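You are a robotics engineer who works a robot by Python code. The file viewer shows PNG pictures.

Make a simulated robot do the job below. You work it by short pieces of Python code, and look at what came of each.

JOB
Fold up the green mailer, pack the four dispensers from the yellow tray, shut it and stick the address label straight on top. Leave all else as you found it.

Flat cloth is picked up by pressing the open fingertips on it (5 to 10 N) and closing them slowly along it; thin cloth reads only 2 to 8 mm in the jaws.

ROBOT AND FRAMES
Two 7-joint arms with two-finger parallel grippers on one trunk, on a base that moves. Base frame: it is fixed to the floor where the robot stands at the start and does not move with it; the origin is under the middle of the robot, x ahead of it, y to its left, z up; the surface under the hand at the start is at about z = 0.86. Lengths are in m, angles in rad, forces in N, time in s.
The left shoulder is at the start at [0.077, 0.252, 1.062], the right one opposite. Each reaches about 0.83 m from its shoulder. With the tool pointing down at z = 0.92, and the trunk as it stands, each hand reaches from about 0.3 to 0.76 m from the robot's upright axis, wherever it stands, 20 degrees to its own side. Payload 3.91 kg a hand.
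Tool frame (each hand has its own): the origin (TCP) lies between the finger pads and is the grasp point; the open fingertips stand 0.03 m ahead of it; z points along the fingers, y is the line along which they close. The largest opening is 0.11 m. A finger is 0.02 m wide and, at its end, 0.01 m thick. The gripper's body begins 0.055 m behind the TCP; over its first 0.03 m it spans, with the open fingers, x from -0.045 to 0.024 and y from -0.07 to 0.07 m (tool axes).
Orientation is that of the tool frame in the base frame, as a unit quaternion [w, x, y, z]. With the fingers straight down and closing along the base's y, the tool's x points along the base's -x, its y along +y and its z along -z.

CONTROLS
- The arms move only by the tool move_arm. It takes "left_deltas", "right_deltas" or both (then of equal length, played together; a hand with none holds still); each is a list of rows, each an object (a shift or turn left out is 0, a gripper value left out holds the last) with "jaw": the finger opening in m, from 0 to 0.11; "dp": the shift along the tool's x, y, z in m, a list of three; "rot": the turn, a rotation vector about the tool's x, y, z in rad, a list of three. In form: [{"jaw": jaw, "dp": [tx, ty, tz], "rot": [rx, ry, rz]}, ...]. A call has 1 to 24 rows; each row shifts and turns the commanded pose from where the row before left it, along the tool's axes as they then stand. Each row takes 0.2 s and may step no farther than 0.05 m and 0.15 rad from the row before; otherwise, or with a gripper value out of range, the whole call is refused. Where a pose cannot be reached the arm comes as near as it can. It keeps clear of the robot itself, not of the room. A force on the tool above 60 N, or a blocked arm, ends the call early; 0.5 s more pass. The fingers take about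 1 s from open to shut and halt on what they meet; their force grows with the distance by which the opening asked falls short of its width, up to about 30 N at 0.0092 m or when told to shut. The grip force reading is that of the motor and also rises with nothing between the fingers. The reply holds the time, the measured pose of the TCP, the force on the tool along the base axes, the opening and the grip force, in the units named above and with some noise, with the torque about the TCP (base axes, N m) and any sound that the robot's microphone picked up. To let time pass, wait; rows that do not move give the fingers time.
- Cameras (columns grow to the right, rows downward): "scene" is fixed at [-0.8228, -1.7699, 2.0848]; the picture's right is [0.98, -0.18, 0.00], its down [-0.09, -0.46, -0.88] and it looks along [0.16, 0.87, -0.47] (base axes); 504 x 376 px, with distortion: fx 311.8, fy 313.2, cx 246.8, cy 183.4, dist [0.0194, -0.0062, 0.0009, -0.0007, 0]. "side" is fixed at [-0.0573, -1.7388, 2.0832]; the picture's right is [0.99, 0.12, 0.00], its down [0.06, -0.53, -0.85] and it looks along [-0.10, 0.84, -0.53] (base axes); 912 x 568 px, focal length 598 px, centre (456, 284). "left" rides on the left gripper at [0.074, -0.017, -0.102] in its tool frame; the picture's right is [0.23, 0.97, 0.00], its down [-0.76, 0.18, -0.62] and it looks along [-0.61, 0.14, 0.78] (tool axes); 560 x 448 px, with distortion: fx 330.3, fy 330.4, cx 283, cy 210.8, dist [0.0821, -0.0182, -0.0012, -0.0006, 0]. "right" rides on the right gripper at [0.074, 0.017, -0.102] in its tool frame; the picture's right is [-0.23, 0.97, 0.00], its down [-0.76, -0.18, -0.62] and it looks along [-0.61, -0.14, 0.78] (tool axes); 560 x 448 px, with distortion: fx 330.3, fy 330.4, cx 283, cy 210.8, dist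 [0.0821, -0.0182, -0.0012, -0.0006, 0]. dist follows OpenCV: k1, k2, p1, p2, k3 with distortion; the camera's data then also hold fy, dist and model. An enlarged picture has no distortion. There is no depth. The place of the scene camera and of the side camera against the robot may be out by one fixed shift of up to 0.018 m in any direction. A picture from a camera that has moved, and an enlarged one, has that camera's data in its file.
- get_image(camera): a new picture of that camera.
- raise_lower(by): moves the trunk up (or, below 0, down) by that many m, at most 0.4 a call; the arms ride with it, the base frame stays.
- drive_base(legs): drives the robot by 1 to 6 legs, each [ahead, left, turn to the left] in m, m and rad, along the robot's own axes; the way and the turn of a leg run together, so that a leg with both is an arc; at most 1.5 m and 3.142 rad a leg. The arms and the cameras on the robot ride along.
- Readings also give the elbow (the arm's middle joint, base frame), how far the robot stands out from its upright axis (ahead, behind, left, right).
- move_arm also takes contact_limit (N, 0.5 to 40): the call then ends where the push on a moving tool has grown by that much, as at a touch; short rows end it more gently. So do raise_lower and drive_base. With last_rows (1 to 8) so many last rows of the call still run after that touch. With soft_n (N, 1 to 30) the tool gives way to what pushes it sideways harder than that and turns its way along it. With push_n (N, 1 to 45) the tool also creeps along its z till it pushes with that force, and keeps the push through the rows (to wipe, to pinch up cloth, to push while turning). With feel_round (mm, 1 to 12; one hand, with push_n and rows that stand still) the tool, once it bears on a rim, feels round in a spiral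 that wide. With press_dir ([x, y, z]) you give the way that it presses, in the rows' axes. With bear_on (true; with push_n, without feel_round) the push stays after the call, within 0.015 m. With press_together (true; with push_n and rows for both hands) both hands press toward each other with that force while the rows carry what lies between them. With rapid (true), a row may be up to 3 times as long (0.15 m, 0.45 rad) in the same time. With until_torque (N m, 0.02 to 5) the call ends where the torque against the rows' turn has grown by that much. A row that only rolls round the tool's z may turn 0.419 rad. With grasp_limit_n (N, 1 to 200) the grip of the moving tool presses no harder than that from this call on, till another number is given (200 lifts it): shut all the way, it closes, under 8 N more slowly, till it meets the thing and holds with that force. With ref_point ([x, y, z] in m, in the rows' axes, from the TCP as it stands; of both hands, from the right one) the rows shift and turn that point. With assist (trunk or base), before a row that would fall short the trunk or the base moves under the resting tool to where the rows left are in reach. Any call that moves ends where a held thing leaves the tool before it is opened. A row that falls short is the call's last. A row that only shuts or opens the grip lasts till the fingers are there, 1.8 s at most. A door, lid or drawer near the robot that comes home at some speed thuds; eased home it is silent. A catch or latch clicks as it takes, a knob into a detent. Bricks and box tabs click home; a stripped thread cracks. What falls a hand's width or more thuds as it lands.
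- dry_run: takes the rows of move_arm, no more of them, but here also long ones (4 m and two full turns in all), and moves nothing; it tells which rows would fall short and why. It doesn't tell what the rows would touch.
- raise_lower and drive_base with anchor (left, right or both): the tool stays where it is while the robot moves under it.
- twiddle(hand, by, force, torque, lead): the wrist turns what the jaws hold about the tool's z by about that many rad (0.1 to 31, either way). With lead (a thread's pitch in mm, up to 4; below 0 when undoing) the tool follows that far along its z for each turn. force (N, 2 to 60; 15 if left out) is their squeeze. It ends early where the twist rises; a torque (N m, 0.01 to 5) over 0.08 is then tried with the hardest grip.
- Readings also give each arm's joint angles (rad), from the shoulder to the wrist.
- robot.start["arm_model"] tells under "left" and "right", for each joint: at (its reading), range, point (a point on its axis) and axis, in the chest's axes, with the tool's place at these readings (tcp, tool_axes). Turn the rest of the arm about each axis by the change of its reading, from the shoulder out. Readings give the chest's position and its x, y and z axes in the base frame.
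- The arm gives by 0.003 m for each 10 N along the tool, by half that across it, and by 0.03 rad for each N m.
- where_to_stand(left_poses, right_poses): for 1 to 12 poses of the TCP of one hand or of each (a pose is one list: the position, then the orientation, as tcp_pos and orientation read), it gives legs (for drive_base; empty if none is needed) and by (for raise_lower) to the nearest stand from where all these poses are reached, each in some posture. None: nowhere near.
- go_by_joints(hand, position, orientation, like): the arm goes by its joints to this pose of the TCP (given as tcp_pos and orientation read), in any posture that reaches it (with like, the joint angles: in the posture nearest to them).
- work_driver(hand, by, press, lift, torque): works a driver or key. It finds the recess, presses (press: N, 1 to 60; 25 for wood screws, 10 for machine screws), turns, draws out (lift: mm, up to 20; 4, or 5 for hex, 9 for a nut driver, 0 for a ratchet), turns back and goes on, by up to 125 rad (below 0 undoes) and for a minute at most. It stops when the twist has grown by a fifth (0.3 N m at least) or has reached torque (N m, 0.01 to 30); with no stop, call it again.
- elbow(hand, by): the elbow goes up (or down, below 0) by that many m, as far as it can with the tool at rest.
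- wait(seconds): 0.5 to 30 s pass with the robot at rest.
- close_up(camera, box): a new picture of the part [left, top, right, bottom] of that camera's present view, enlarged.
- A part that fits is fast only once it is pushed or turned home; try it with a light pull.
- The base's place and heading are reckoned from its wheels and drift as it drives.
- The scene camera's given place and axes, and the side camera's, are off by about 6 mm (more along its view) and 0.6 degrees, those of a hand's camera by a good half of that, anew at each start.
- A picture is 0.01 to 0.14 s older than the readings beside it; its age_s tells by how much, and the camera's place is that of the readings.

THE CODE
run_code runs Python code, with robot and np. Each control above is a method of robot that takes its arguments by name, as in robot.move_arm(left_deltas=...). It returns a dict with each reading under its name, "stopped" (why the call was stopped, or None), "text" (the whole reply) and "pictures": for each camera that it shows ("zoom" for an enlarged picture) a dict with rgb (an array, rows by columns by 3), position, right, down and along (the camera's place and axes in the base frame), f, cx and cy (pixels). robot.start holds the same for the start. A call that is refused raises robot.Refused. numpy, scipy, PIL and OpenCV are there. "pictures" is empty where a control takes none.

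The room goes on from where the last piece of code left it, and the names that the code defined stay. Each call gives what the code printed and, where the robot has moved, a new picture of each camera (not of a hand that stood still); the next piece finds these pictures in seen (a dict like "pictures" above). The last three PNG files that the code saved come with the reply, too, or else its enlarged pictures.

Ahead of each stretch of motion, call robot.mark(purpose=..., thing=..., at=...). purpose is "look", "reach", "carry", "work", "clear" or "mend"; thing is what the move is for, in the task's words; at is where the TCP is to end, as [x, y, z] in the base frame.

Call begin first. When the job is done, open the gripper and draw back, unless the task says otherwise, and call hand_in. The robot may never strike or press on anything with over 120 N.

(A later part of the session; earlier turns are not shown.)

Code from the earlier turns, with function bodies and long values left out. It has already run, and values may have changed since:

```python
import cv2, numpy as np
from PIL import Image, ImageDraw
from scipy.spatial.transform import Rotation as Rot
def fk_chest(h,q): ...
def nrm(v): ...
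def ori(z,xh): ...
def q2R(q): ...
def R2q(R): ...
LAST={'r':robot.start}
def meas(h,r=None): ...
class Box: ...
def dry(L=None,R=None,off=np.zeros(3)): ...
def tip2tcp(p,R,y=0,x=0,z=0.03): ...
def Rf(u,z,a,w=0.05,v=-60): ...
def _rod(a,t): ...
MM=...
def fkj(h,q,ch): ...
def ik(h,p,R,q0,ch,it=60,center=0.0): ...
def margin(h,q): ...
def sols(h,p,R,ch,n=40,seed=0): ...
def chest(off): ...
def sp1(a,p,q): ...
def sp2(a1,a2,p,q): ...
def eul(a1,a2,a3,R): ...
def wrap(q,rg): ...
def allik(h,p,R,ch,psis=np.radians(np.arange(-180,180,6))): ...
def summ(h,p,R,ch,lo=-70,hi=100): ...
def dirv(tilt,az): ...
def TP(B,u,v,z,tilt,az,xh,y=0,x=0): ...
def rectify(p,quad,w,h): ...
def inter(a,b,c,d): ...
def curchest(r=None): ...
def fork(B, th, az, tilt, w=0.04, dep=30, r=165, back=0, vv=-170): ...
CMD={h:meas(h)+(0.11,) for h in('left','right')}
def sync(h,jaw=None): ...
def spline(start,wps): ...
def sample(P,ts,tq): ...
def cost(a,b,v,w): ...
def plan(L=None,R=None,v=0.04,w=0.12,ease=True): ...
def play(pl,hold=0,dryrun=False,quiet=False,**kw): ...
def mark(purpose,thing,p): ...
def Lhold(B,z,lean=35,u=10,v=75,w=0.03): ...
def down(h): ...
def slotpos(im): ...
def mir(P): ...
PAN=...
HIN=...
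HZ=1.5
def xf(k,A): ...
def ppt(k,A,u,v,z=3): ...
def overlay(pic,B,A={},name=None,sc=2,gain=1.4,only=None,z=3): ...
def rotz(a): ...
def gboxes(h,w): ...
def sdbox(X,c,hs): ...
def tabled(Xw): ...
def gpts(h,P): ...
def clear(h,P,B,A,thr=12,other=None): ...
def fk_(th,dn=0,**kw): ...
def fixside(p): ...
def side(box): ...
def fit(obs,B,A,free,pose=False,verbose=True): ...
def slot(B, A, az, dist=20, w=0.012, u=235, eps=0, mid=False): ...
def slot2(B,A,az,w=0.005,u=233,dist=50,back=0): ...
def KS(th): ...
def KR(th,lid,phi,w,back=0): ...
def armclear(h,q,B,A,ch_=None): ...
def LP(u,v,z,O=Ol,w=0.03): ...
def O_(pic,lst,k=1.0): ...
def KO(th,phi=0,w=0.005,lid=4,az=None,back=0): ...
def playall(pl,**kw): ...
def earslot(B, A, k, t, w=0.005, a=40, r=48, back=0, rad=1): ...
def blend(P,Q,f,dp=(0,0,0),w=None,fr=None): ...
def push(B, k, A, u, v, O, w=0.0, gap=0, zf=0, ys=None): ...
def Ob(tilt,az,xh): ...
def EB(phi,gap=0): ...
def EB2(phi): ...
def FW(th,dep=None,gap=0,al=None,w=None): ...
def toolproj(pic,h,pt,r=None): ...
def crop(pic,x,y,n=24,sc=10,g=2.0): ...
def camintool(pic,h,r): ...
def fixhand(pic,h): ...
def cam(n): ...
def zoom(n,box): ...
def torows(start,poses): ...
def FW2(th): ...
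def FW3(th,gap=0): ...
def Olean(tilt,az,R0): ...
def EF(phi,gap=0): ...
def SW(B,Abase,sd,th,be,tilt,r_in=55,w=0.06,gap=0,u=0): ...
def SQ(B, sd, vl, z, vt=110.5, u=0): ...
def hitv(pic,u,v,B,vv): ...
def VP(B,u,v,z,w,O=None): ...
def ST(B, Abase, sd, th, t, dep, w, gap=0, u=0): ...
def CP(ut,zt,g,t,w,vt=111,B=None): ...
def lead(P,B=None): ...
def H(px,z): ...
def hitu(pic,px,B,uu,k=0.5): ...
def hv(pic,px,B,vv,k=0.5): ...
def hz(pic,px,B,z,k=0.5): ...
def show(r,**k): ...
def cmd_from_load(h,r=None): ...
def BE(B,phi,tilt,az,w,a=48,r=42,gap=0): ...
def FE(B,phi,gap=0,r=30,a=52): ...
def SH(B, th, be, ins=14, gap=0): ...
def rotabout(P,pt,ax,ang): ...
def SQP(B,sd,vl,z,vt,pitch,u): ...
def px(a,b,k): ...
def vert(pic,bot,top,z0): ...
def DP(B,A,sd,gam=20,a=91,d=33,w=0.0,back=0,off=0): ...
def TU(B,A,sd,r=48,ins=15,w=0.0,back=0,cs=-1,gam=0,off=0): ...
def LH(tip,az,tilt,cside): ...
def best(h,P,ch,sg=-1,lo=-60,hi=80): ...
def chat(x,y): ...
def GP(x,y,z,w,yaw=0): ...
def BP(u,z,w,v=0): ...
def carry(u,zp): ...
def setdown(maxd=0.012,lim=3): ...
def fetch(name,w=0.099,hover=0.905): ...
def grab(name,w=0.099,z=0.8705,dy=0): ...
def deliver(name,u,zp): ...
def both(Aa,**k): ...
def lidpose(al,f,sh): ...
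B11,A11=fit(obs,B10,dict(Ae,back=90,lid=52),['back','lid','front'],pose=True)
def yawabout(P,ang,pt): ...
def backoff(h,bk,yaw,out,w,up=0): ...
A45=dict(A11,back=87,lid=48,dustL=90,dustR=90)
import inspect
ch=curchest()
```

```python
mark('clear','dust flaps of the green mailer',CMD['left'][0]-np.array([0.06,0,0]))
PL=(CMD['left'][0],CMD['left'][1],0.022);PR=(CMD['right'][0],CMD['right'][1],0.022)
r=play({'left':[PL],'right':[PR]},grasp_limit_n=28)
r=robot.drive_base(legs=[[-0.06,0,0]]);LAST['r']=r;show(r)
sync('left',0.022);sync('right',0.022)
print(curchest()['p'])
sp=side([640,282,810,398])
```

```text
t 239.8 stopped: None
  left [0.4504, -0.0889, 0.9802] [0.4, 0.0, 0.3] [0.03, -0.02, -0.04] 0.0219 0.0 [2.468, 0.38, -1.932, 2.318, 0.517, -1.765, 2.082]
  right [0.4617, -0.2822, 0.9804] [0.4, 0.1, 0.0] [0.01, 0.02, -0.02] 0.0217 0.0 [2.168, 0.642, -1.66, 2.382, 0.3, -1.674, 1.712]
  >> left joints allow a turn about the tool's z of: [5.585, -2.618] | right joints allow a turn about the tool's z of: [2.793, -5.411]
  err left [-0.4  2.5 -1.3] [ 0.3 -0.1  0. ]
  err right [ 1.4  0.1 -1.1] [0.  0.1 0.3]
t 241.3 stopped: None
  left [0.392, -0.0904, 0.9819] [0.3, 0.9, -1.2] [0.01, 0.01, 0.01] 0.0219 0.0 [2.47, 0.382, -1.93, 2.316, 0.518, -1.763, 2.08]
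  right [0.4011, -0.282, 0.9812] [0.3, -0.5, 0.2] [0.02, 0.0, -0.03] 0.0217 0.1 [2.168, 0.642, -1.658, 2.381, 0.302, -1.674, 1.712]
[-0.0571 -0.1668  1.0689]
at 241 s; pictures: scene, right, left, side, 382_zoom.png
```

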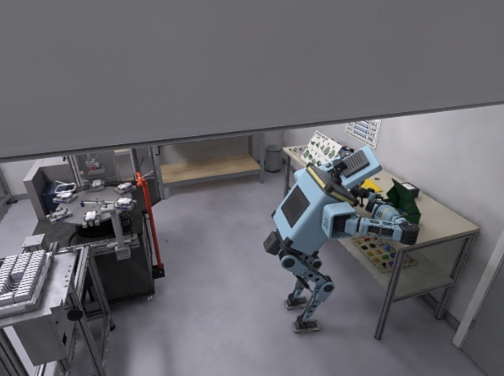

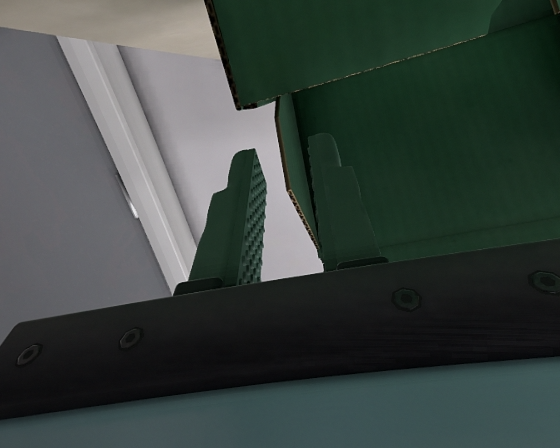

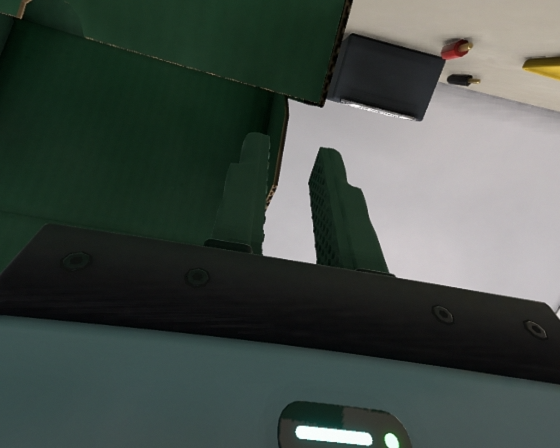

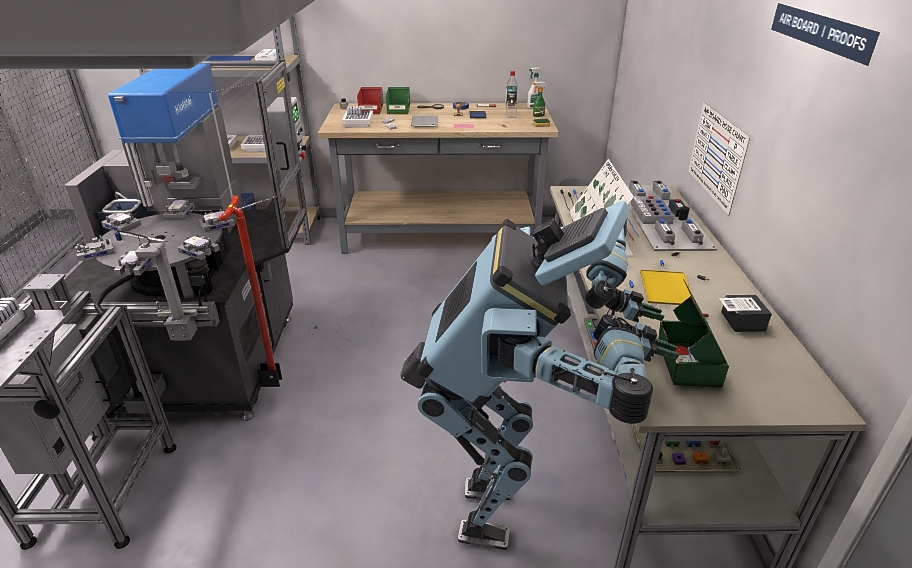

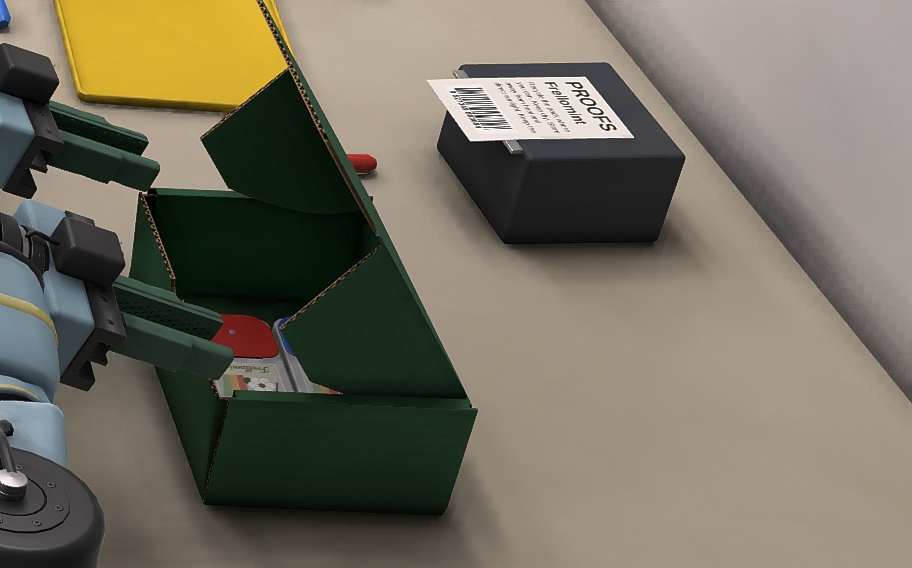

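```python
z1=zoom('side',[610,262,810,398]);print(z1['rgb'].shape)
A60=dict(A45,back=90,lid=30)
overlay(z1,B11,A60,'o1.png',sc=1.6,gain=1.6)
cl=cam('left');cr=cam('right')
overlay(cl,B11,A60,'o2.png',sc=2,gain=2.0);overlay(cr,B11,A60,'o3.png',sc=2,gain=2.0)
```

```text
(568, 912, 3)
at 241 s; pictures: o1.png, o2.png, o3.png
```

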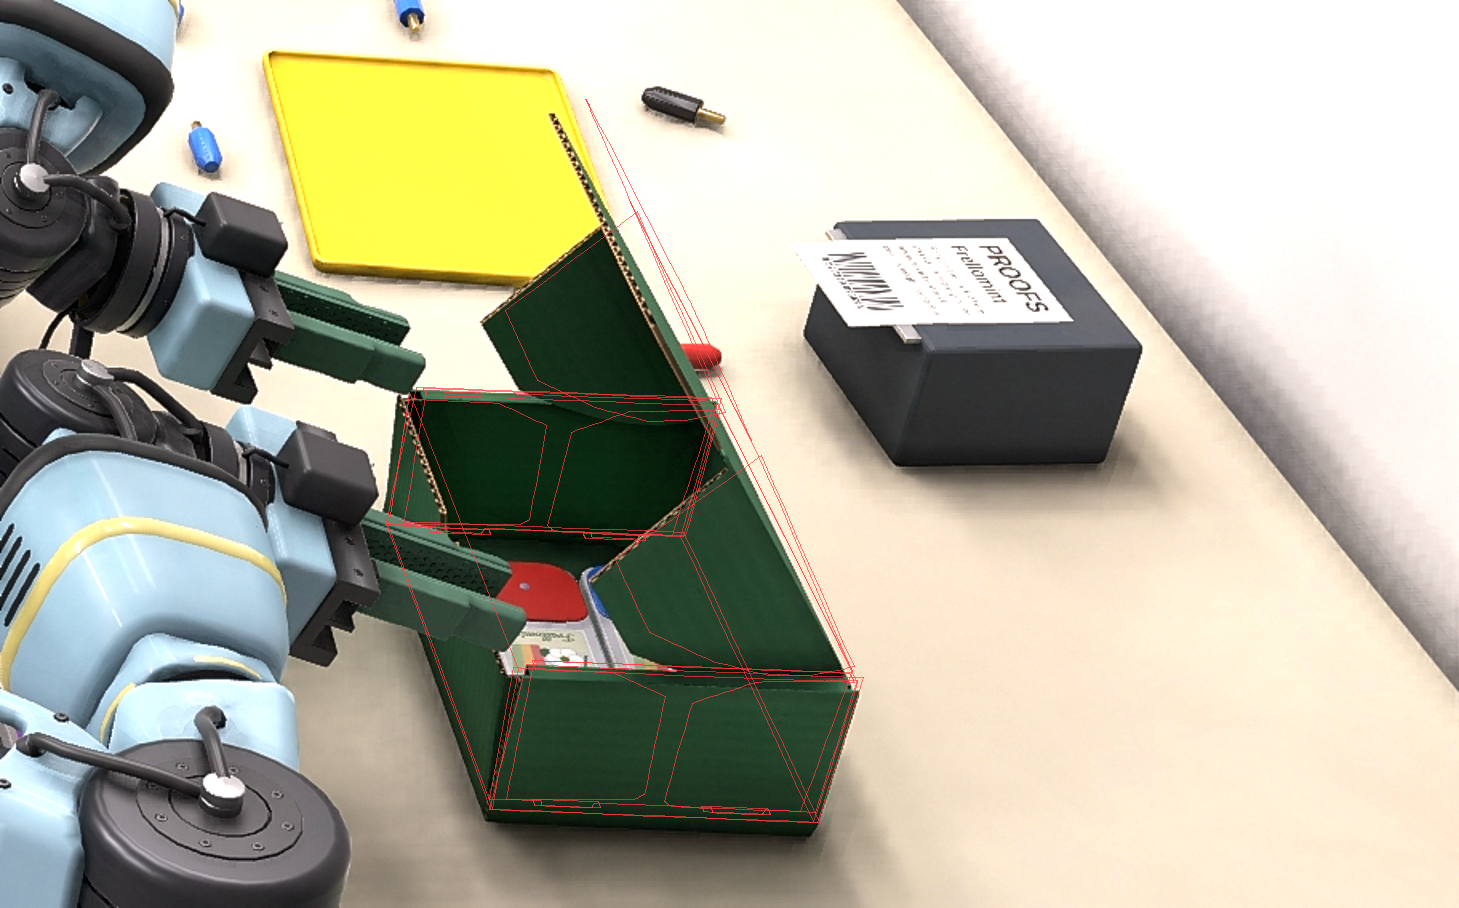

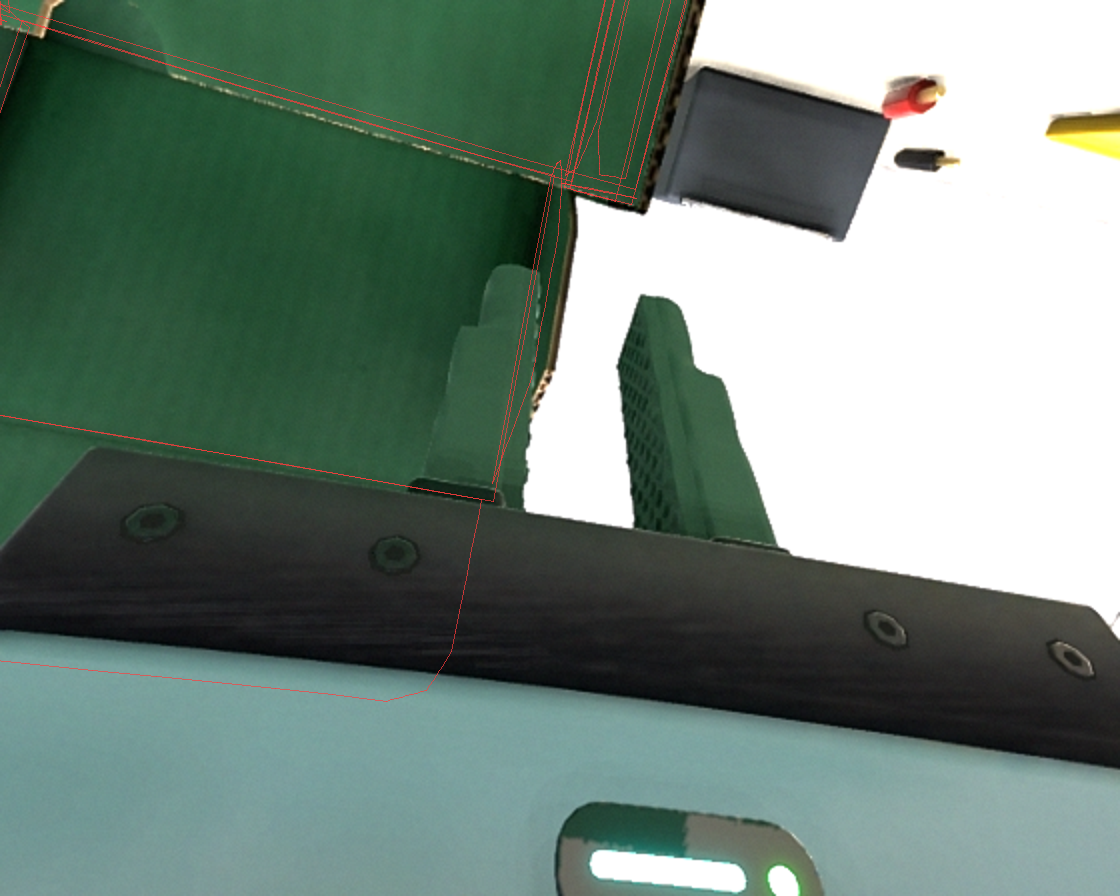

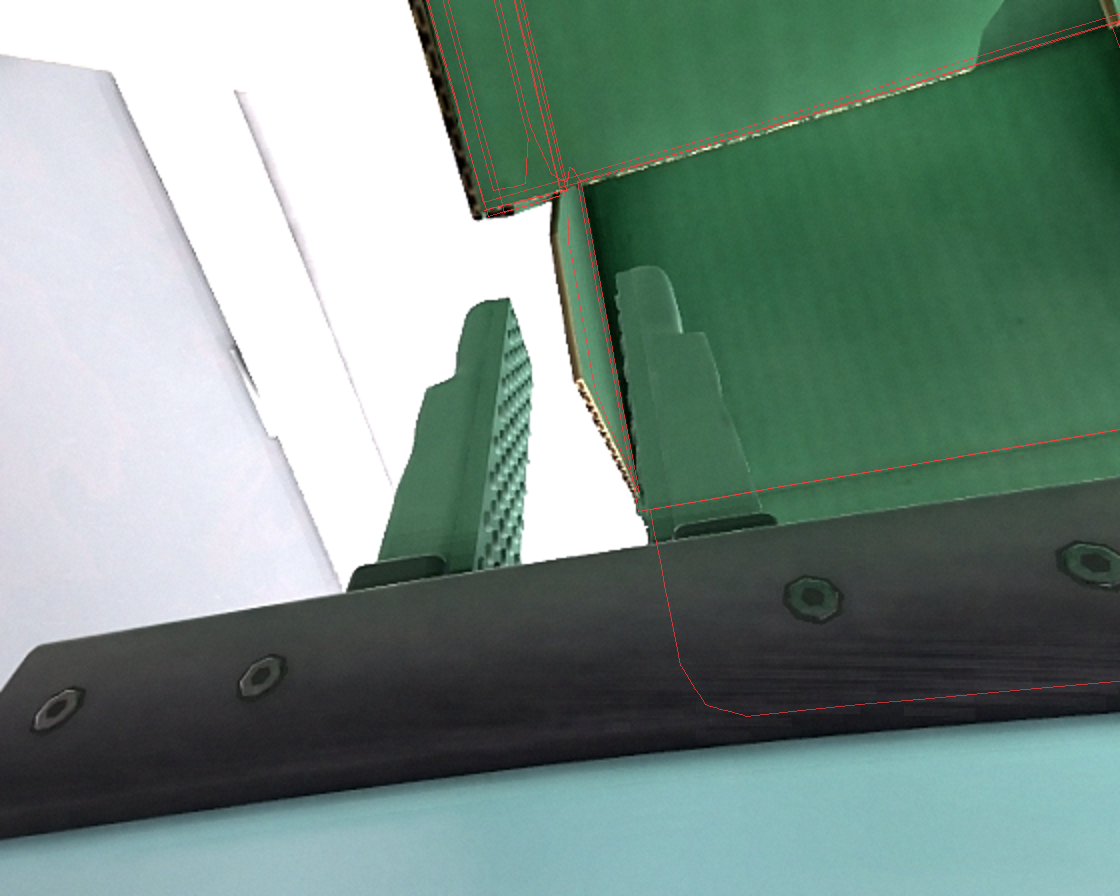

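```python
obs=O_(z1,[('dustL',(261,170,1.5),(483,322)),('dustL',(287,98,1.5),(601,228)),('dustR',(261,-170,1.5),(592,582)),('dustR',(287,-98,1.5),(724,468)),
 ('base',(-73,-108,0),(487,821)),('base',(73,-108,0),(812,835)),('base',(73,-108.5,86),(860,689)),('base',(-73,-108.5,86),(527,677)),('front',(-154.5,105,1.5),(400,396)),('tuck',(369,74,1.5),(552,115))],1/1.6)
Bs,As=fit(obs,B11,dict(A60,tuck=0),['back','lid','front','dustL','dustR','tuck'],pose=True)
overlay(z1,Bs,As,'o1.png',sc=1.6,gain=1.6)
zl=zoom('left',[0,0,400,320]);zr=zoom('right',[160,0,560,320])
Ah=dict(As)
overlay(zl,B11,Ah,'o2.png',sc=2,gain=2.0);overlay(zr,B11,Ah,'o3.png',sc=2,gain=2.0)
```

```text
{'back': 93.8, 'lid': 29.7, 'earBL': 90.0, 'dustR': 87.9, 'earBR': 90.0, 'front': 86.3, 'earFR': 90.0, 'earFL': 90.0, 'outR': 90.0, 'stripR': 88.0, 'inR': 92.0, 'outL': 90.0, 'stripL': 88.0, 'inL': 91.0, 'dustL': 88.4, 'tuck': -1.7} [ 0.5021 -0.1879  0.8595] 3.27 res mm [[-2.6, 0.5], [1.0, -3.4], [-1.0, 0.4], [1.0, 1.1], [-0.6, -0.0], [1.3, -0.4], [0.7, -0.8], [-1.6, -1.2], [0.0, 0.6], [0.5, 1.7]]
at 241 s; pictures: o1.png, o2.png, o3.png
```

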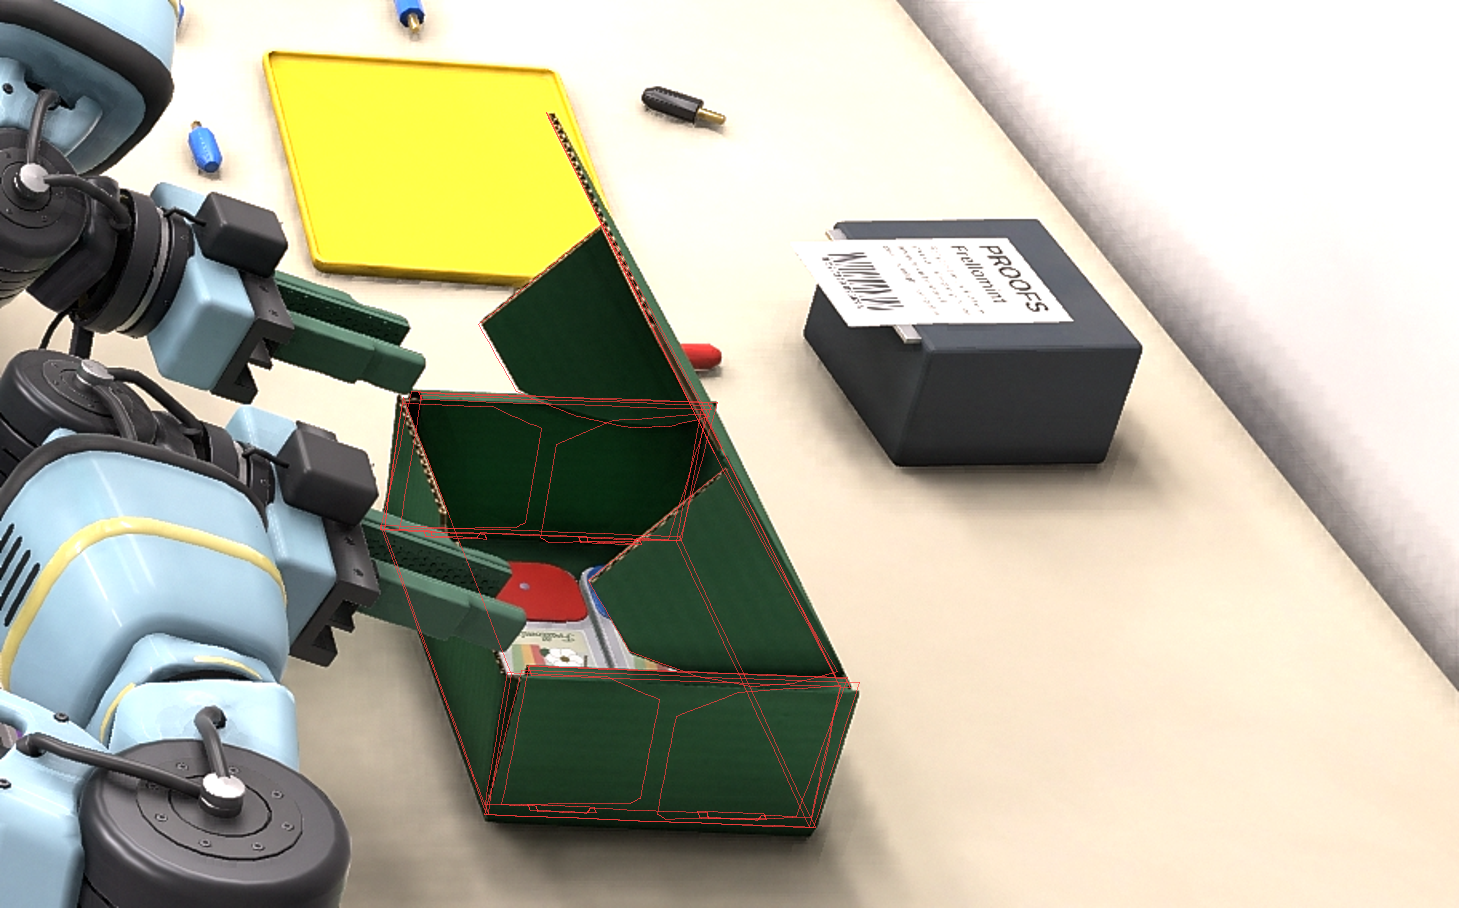

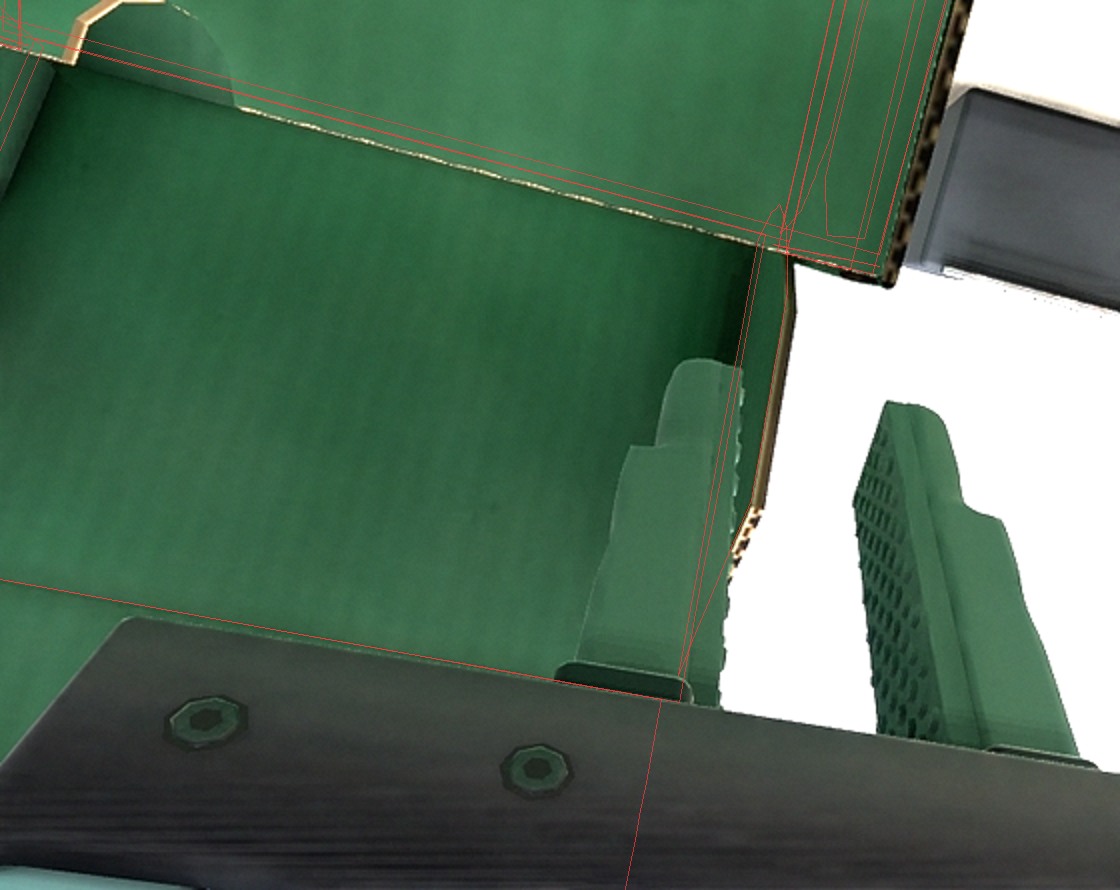

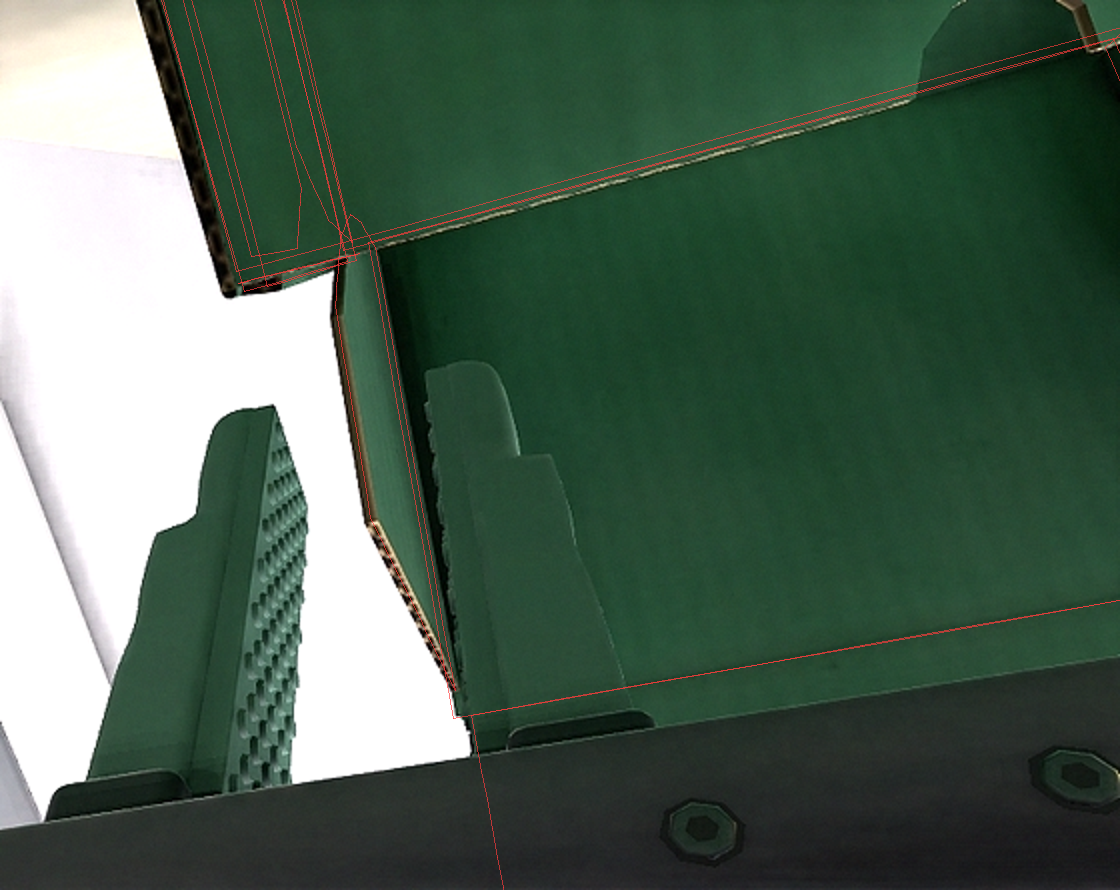

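```python
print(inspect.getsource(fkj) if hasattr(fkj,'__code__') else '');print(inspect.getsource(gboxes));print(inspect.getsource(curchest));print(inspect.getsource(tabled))
ch=curchest()
A12=dict(As);A12['tuck']=-1.7
qL=np.array(LAST['r']['left_joints']) if 'left_joints' in LAST['r'] else None
print([k for k in LAST['r'].keys()])
print(MM['left']['rg'],MM['right']['rg'])
```

```text
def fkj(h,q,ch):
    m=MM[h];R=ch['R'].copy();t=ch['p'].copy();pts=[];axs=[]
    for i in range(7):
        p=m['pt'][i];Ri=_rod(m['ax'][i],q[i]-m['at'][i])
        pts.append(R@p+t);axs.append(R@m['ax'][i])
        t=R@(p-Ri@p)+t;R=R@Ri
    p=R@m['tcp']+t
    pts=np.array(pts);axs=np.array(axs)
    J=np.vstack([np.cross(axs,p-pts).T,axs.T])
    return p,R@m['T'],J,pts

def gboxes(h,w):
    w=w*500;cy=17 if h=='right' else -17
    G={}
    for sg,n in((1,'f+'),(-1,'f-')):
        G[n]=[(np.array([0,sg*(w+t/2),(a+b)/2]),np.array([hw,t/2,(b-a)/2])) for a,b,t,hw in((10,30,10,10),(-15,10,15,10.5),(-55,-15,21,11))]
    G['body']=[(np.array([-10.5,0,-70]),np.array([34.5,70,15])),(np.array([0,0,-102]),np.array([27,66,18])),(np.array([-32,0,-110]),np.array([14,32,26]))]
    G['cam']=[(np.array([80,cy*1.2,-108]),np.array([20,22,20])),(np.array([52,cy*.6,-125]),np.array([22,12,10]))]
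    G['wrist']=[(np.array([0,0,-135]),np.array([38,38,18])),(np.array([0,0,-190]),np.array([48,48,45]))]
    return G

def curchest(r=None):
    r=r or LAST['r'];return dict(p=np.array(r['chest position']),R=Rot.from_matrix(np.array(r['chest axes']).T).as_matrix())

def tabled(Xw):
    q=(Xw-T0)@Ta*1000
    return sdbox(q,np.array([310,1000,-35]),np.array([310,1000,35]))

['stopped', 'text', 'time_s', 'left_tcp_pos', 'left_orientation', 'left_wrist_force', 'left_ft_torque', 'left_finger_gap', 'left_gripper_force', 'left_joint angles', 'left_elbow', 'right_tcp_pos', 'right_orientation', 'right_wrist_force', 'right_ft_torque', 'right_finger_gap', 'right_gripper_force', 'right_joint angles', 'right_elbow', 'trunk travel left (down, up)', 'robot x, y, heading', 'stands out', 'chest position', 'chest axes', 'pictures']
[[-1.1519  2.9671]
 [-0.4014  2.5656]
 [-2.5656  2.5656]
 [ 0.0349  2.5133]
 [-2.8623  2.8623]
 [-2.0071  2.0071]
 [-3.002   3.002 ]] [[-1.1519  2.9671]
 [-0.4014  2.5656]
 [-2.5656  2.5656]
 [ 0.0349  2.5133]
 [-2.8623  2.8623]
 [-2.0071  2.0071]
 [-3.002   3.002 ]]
at 241 s; pictures: none, as the robot has not moved
```

```python
qL=np.array(LAST['r']['left_joint angles']);qR=np.array(LAST['r']['right_joint angles'])
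print(qL,qR)
def psiof(h,q,ch):
    p,R,_,_=fkj(h,q,ch);o=allik(h,p,R,ch,np.radians(np.arange(-90,90,2)));b=min(o,key=lambda x:np.abs(x[1]-q).sum());return round(b[0])
print('psi now',psiof('left',qL,ch),psiof('right',qR,ch))
def jsim(h,q0,q1,B,A,other,w,n=12,thr=25):
    for f in np.linspace(0,1,n+1):
        q=q0+(q1-q0)*f;p,R,_,pts=fkj(h,q,ch);tip=B.inv(p+R[:,2]*0.03)
        print('%.2f'%f,'tip',np.round(tip),'z',R[:,2].round(2),'elbow',pts[3].round(2),clear(h,(p,R,w),B,A,thr,other))
for bk in(35,):
    Pp=TU(B11,A12,'L',r=52,ins=13,cs=-1,gam=-20,back=bk,w=0.03)
    print(bk,Pp[0],summ('left',Pp[0],Pp[1],ch))
    for ps in(0,15,30):
        o=[x for x in allik('left',Pp[0],Pp[1],ch,np.radians([ps])) if x[1][5]>0]
        q1=min(o,key=lambda x:np.abs(x[1]-qL).sum())[1];print(ps,q1.round(2))
        jsim('left',qL,q1,B11,A12,CMD['right'],0.022)
```

```text
.382 -1.93   2.316  0.518 -1.763  2.08 ] [ 2.168  0.642 -1.658  2.381  0.302 -1.674  1.712]
psi now 22 2
35 [ 0.472  -0.0446  1.084 ] 
    q6+1 psi [(-70, 45)] best -14 m=0.90 [ 1.87  0.71 -1.22  1.34  0.03  1.1   0.98]
    q6-1 psi [(-70, -35), (0, 45)] best -70 m=0.63 [ 1.46  0.28 -0.22  1.34  2.22 -1.37 -1.59]
0 [ 2.08  0.74 -1.56  1.34  0.31  1.13  0.8 ]
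0.00 tip [-80. 101. 112.] z [ 0.95  0.06 -0.32] elbow [0.27 0.18 1.15] f+/front 20, f-/front 20, f+/earFL 22, f-/earFL 25, f+/outL 19, f-/outL 25, f+/stripL 21, f-/stripL 23, f+/inL 23, f-/inL 23
0.08 tip [-61.  66. 101.] z [ 0.92 -0.1  -0.39] elbow [0.27 0.19 1.14] f+/front 12, f-/front 12, f+/dustL 18, f+/earFL 17, f+/outL 17, f+/stripL 14, f+/inL 14, hands 30
0.17 tip [-44.  33.  98.] z [ 0.87 -0.26 -0.42] elbow [0.26 0.2  1.13] f+/front 17, f-/front 16, hands 19
0.25 tip [-30.   5. 103.] z [ 0.81 -0.41 -0.41] elbow [0.26 0.21 1.12] body/front 22, body/dustL 12, body/earFL 24, body/outL 19, body/stripL 20, body/inL 21, hands 16
0.33 tip [-19. -16. 114.] z [ 0.74 -0.56 -0.37] elbow [0.26 0.22 1.11] body/lid 21, body/tuck 25, body/dustL -2, hands 21
0.42 tip [ -9. -30. 129.] z [ 0.66 -0.69 -0.31] elbow [0.26 0.23 1.1 ] f+/lid 19, body/lid -2, body/tuck 5, body/dustL -7, hands 31
0.50 tip [ -3. -35. 148.] z [ 0.57 -0.79 -0.22] elbow [0.26 0.24 1.09] cam/front 5, f+/lid 2, f-/lid 21, body/lid -15, body/tuck -11, wrist/tuck 20, body/dustL -15, wrist/dustL 14, cam/earFL 22
0.58 tip [  1. -31. 168.] z [ 0.47 -0.87 -0.12] elbow [0.25 0.24 1.08] cam/front 1, f+/lid -7, f-/lid 8, body/lid -16, wrist/lid 22, f+/tuck 10, f-/tuck 17, body/tuck -16, wrist/tuck 17, body/dustL -14, cam/dustL 11, wrist/dustL 13, cam/earFL 4, cam/outL -0, cam/stripL -1, cam/inL -1
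0.67 tip [  2. -18. 188.] z [ 0.36 -0.93 -0.02] elbow [0.25 0.25 1.08] cam/front 6, f+/lid -10, f-/lid -0, body/lid -16, f+/tuck -3, f-/tuck -0, body/tuck -16, f+/dustL 23, body/dustL -9, cam/dustL -8, wrist/dustL 23, cam/earFL 8, cam/outL 3, cam/stripL 3, cam/inL 3
0.75 tip [ -1.   4. 205.] z [ 0.25 -0.97  0.07] elbow [0.24 0.26 1.07] f+/lid -2, f-/lid 0, body/lid -10, f+/tuck 1, f-/tuck -3, body/tuck -7, f+/dustL 7, f-/dustL 17, body/dustL -12, cam/dustL 8, cam/earFL 10, cam/outL 5, cam/stripL 5, cam/inL 7
0.83 tip [ -7.  33. 219.] z [ 0.12 -0.98  0.16] elbow [0.24 0.27 1.06] f+/lid 9, f-/lid 7, body/lid 15, f+/tuck 10, f-/tuck -4, body/tuck 21, f+/dustL 9, f-/dustL 11, body/dustL 13, cam/outL 24, cam/stripL 24
0.92 tip [-17.  70. 229.] z [-0.   -0.97  0.23] elbow [0.23 0.28 1.05] f+/lid 17, f-/lid 13, f+/tuck 15, f-/tuck -1, f+/dustL 22, f-/dustL 19
1.00 tip [-30. 113. 233.] z [-0.13 -0.95  0.29] elbow [0.23 0.29 1.04] f+/tuck 18, f-/tuck 18
15 [ 2.29  0.71 -1.91  1.34  0.58  1.21  0.63]
0.00 tip [-80. 101. 112.] z [ 0.95  0.06 -0.32] elbow [0.27 0.18 1.15] f+/front 20, f-/front 20, f+/earFL 22, f-/earFL 25, f+/outL 19, f-/outL 25, f+/stripL 21, f-/stripL 23, f+/inL 23, f-/inL 23
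0.08 tip [-61.  72.  94.] z [ 0.91 -0.08 -0.41] elbow [0.26 0.19 1.15] f+/front 6, f-/front 5, f+/dustL 18, f+/earFL 9, f+/outL 9, f+/stripL 6, f+/inL 6, hands 36
0.17 tip [-44.  44.  82.] z [ 0.86 -0.22 -0.46] elbow [0.26 0.2  1.14] f+/front 5, f-/front 1, f+/earFL 17, f+/outL 19, f+/stripL 15, f+/inL 15, hands 28
0.25 tip [-31.  20.  78.] z [ 0.79 -0.37 -0.48] elbow [0.26 0.21 1.14] f+/front 11, f-/front 4, body/front 12, body/dustL 9, body/earFL 14, body/outL 12, f+/stripL 25, body/stripL 14, f+/inL 25, body/inL 17, hands 26
0.33 tip [-20.   0.  81.] z [ 0.72 -0.51 -0.47] elbow [0.26 0.22 1.13] f+/front 22, f-/front 11, body/front 14, body/dustL -15, body/earFL 11, body/outL 6, body/stripL 6, body/inL 7, hands 32
0.42 tip [-12. -14.  90.] z [ 0.63 -0.65 -0.43] elbow [0.26 0.23 1.12] f-/front 22, body/front 21, cam/front 23, body/lid 9, body/dustL -13, body/earFL 19, body/outL 13, body/stripL 10, body/inL 10
0.50 tip [ -6. -20. 105.] z [ 0.54 -0.76 -0.36] elbow [0.25 0.23 1.12] cam/front 2, body/lid -7, body/tuck 14, body/dustL -14, wrist/dustL 18, cam/earFL 9, body/outL 23, cam/outL 15, body/stripL 21, cam/stripL 15, body/inL 21, cam/inL 15
0.58 tip [ -2. -19. 125.] z [ 0.44 -0.86 -0.26] elbow [0.25 0.24 1.11] cam/front -12, f+/lid 12, body/lid -16, wrist/lid 22, body/tuck 1, body/dustL -13, cam/dustL 18, wrist/dustL 19, cam/earFL -10, cam/outL -12, cam/stripL -9, cam/inL -6
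0.67 tip [ -1. -10. 147.] z [ 0.34 -0.93 -0.15] elbow [0.25 0.25 1.11] cam/front -3, f+/lid -3, f-/lid 24, body/lid -16, body/tuck -10, f+/dustL 15, body/dustL -16, cam/dustL 10, cam/earFL -3, cam/outL -6, cam/stripL -4, cam/inL 1
0.75 tip [ -3.   8. 171.] z [ 0.23 -0.97 -0.03] elbow [0.24 0.26 1.1 ] f+/lid -12, f-/lid 14, body/lid -6, f+/tuck 12, f-/tuck 19, body/tuck -4, f+/dustL -1, f-/dustL 6, body/dustL -10, cam/dustL 22, cam/earFL 17, cam/outL 13, cam/stripL 13, cam/inL 19
0.83 tip [ -9.  35. 194.] z [ 0.12 -0.99  0.09] elbow [0.24 0.27 1.1 ] f+/lid -2, f-/lid 10, body/lid 21, f+/tuck 4, f-/tuck 8, f+/dustL -2, f-/dustL -0, body/dustL 16
0.92 tip [-18.  70. 216.] z [-0.   -0.98  0.2 ] elbow [0.23 0.27 1.09] f+/lid 8, f-/lid 12, f+/tuck 8, f-/tuck 6, f+/dustL 10, f-/dustL 13
1.00 tip [-30. 113. 233.] z [-0.13 -0.95  0.29] elbow [0.23 0.28 1.09] f+/tuck 18, f-/tuck 18
30 [ 2.46  0.63 -2.23  1.34  0.82  1.31  0.5 ]
0.00 tip [-80. 101. 112.] z [ 0.95  0.06 -0.32] elbow [0.27 0.18 1.15] f+/front 20, f-/front 20, f+/earFL 22, f-/earFL 25, f+/outL 19, f-/outL 25, f+/stripL 21, f-/stripL 23, f+/inL 23, f-/inL 23
0.08 tip [-62.  75.  87.] z [ 0.9  -0.07 -0.42] elbow [0.26 0.19 1.15] f+/front -0, f-/front -2, f+/dustL 21, f+/earFL 4, f+/outL 6, f+/stripL 2, f+/inL 2, hands 38
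0.17 tip [-47.  52.  67.] z [ 0.84 -0.2  -0.5 ] elbow [0.26 0.2  1.15] f+/front -6, f-/front -8, f+/earFL 7, f+/outL 12, f+/stripL 9, f+/inL 9, hands 30
0.25 tip [-36.  30.  54.] z [ 0.76 -0.34 -0.55] elbow [0.26 0.2  1.15] f+/front -6, f-/front -5, body/front 8, body/dustL 3, f+/earFL 13, body/earFL 10, f+/outL 18, body/outL 9, f+/stripL 14, body/stripL 12, f+/inL 14, body/inL 14, hands 32
0.33 tip [-27.  12.  50.] z [ 0.68 -0.48 -0.56] elbow [0.26 0.21 1.15] f+/front 1, f-/front -11, body/front -6, body/dustL -16, f+/earFL 18, body/earFL -5, f+/outL 20, body/outL -9, f+/stripL 14, body/stripL -9, f+/inL 14, body/inL -8, hands 39
0.42 tip [-21.  -1.  54.] z [ 0.59 -0.61 -0.53] elbow [0.25 0.22 1.14] f+/front 14, f-/front -5, body/front -4, body/dustL -16, wrist/dustL 22, f+/earFL 24, body/earFL -6, body/outL -9, f+/stripL 21, body/stripL -9, f+/inL 21, body/inL -9
0.50 tip [-15.  -9.  66.] z [ 0.49 -0.73 -0.47] elbow [0.25 0.22 1.14] f-/front 6, body/front 2, cam/front 7, wrist/front 24, body/lid 7, f+/dustL 22, body/dustL -17, wrist/dustL 13, body/earFL 8, cam/earFL 7, body/earBL 17, body/outL -3, cam/outL 12, wrist/outL 22, f+/stripL 24, body/stripL -6, cam/stripL 23, wrist/stripL 24, f+/inL 24, body/inL -6, cam/inL 16
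0.58 tip [-11. -10.  86.] z [ 0.4  -0.84 -0.37] elbow [0.25 0.23 1.14] f-/front 21, body/front 13, cam/front -1, body/lid -7, f+/dustL 19, body/dustL -16, wrist/dustL 17, body/earFL 20, cam/earFL -0, body/earBL 17, body/outL 7, cam/outL -1, body/stripL 4, cam/stripL 10, body/inL 4, cam/inL 6
0.67 tip [ -9.  -3. 111.] z [ 0.3  -0.92 -0.25] elbow [0.25 0.24 1.14] cam/front 5, f+/lid 18, body/lid -16, body/tuck 14, f+/dustL 10, f-/dustL 22, body/dustL -16, cam/earFL 7, body/outL 23, cam/outL 5, body/stripL 22, cam/stripL 6, body/inL 22, cam/inL 12
0.75 tip [ -9.  12. 141.] z [ 0.2  -0.97 -0.12] elbow [0.24 0.24 1.14] f+/lid 1, body/lid -5, body/tuck 0, f+/dustL -4, f-/dustL 2, body/dustL -7, cam/outL 22, cam/stripL 22
0.83 tip [-13.  37. 173.] z [ 0.1  -0.99  0.03] elbow [0.24 0.25 1.13] f+/lid -11, f-/lid 23, body/lid 24, f+/tuck 13, f-/tuck 24, f+/dustL -12, f-/dustL -6, body/dustL 19
0.92 tip [-19.  71. 204.] z [-0.01 -0.99  0.17] elbow [0.24 0.26 1.13] f+/lid 1, f-/lid 17, f+/tuck 2, f-/tuck 14, f+/dustL 1, f-/dustL 8
1.00 tip [-30. 113. 233.] z [-0.13 -0.95  0.29] elbow [0.23 0.26 1.13] f+/tuck 18, f-/tuck 18
at 241 s; pictures: none, as the robot has not moved
```

```python
def pinvsim(h,q,Ps,ch,sub=6):
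    q=q.copy();p0,R0,_,_=fkj(h,q,ch);out=[];prev=(p0,R0,0)
    for P in Ps:
        for f in np.linspace(0,1,sub+1)[1:]:
            T=blend(prev,P,f)
            for it in range(3):
                p,R,J,_=fkj(h,q,ch);e=np.r_[T[0]-p,Rot.from_matrix(T[1]@R.T).as_rotvec()]
                q=q+J.T@np.linalg.solve(J@J.T+1e-5*np.eye(6),e)
        out.append(q.copy());prev=P
    return out
def TP(B,u,v,z,R,w): return (tip2tcp(B.P(u,v,z),R),R,w)
PIN=dict(r=53,ins=12,cs=-1,gam=-15)
Pp=TU(B11,A12,'L',back=25,w=0.03,**PIN);P0=CMD['left']
Rs=lambda f:blend(P0,Pp,f)[1]
WL=[TP(B11,-92,128,130,Rs(0.2),0.024),TP(B11,-82,158,175,Rs(0.5),0.028),TP(B11,-52,148,218,Rs(0.82),0.03),Pp]
pl=plan(L=WL,v=0.035,w=0.13)
qs=pinvsim('left',qL,pl['left'],ch)
for P,q in zip(pl['left'],qs): print(B11.inv(P[0]+P[1][:,2]*0.03).round(),q.round(2),clear('left',P,B11,A12,25,CMD['right']))
FOLD=[(93.8,56.5,-1.7),(90,56.5,12),(88,55,35),(88,51,62),(88,45,88),(88,38,100),(88,29,100)]
def AF(b,e,ph): return dict(A12,back=b,lid=180-b-e,tuck=ph,dustL=89,dustR=89)
WF=[TU(B11,AF(*f),'L',w=0.003,**PIN) for f in FOLD]
qs2=pinvsim('left',qs[-1],WF,ch)
for f,P,q in zip(FOLD,WF,qs2): print(f,ppt('tuck',AF(*f),369,0,1.5).round(),q.round(2),clear('left',P,B11,AF(*f),12))
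print(robot.dry_run(left_deltas=torows(CMD['left'][:2],pl['left']+WF))['text'])
```

```text
[-82. 105. 115.] [ 2.48  0.42 -1.96  2.36  0.45 -1.73  2.07] f+/front 24, f-/front 23, f+/outL 23, f+/stripL 25
[-88. 115. 120.] [ 2.51  0.51 -2.03  2.44  0.29 -1.64  2.05] 
[-91. 124. 127.] [ 2.53  0.62 -2.11  2.5   0.13 -1.53  2.02] 
[-92. 132. 134.] [ 2.56  0.73 -2.18  2.53 -0.04 -1.37  1.99] 
[-90. 142. 143.] [ 2.59  0.86 -2.24  2.52 -0.21 -1.17  1.97] 
[-88. 151. 154.] [ 2.61  0.98 -2.28  2.49 -0.37 -0.96  1.98] 
[-85. 157. 165.] [ 2.61  1.08 -2.27  2.44 -0.54 -0.75  2.04] 
[-82. 158. 175.] [ 2.56  1.14 -2.21  2.36 -0.76 -0.57  2.18] 
[-78. 156. 184.] [ 2.46  1.17 -2.09  2.28 -1.08 -0.43  2.43] 
[-72. 153. 194.] [ 2.39  1.17 -2.    2.18 -1.58 -0.37  2.88] 
[-65. 151. 203.] [ 2.46  1.11 -2.08  2.06 -1.97 -0.48  3.26] 
[-58. 149. 211.] [ 2.52  1.04 -2.16  1.93 -2.17 -0.64  3.46] 
[-51. 147. 220.] [ 2.54  0.96 -2.19  1.79 -2.29 -0.81  3.57] 
[-44. 136. 228.] [ 2.53  0.86 -2.19  1.65 -2.35 -0.96  3.63] 
[-37. 116. 235.] [ 2.5   0.75 -2.17  1.5  -2.39 -1.1   3.67] f+/tuck 22
[-34. 105. 239.] [ 2.48  0.69 -2.16  1.42 -2.41 -1.17  3.69] f+/tuck 16, f-/tuck 16
(93.8, 56.5, -1.7) [-49.   0. 263.] [ 2.48  0.65 -2.14  1.44 -2.39 -1.12  3.68] f+/tuck -0, f-/tuck -0
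(90, 56.5, 12) [-57.   0. 252.] [ 2.46  0.64 -2.12  1.4  -2.47 -1.15  3.49] f+/tuck -0, f-/tuck -0
(88, 55, 35) [-74.   0. 223.] [ 2.44  0.65 -2.08  1.4  -2.62 -1.16  3.15] f+/tuck -0, f-/tuck -0
(88, 51, 62) [-85.   0. 177.] [ 2.41  0.68 -2.03  1.44 -2.81 -1.1   2.7 ] f+/tuck -0, f-/tuck -0
(88, 45, 88) [-77.   0. 131.] [ 2.37  0.72 -1.97  1.5  -3.   -0.97  2.25] f+/tuck -0, f-/tuck 0, f-/dustL 4
(88, 38, 100) [-69.   0. 103.] [ 2.33  0.76 -1.93  1.56 -3.11 -0.85  1.98] f+/tuck -0, f-/tuck -0, f-/dustL -2
(88, 29, 100) [-70.   0.  80.] [ 2.28  0.79 -1.9   1.61 -3.16 -0.78  1.82] f+/front 11, f+/tuck -0, f-/tuck -0, f-/dustL -2, f-/earFL 8, f+/outL 10, f-/outL 4, f+/stripL 8, f-/stripL 3, f+/inL 8, f-/inL 3
left hand would fall short: row 4, 5, 6, 11, 12, 13, 14, 15, 16, 17, 18, 19 (row 4: joint 4 at its end (1 is at the shoulder); short by 0.01 m and 0.087 rad; another posture of the arm reaches the last pose; with assist the robot looks for a place from which the rows are in reach)
at 241 s; pictures: scene, side
```

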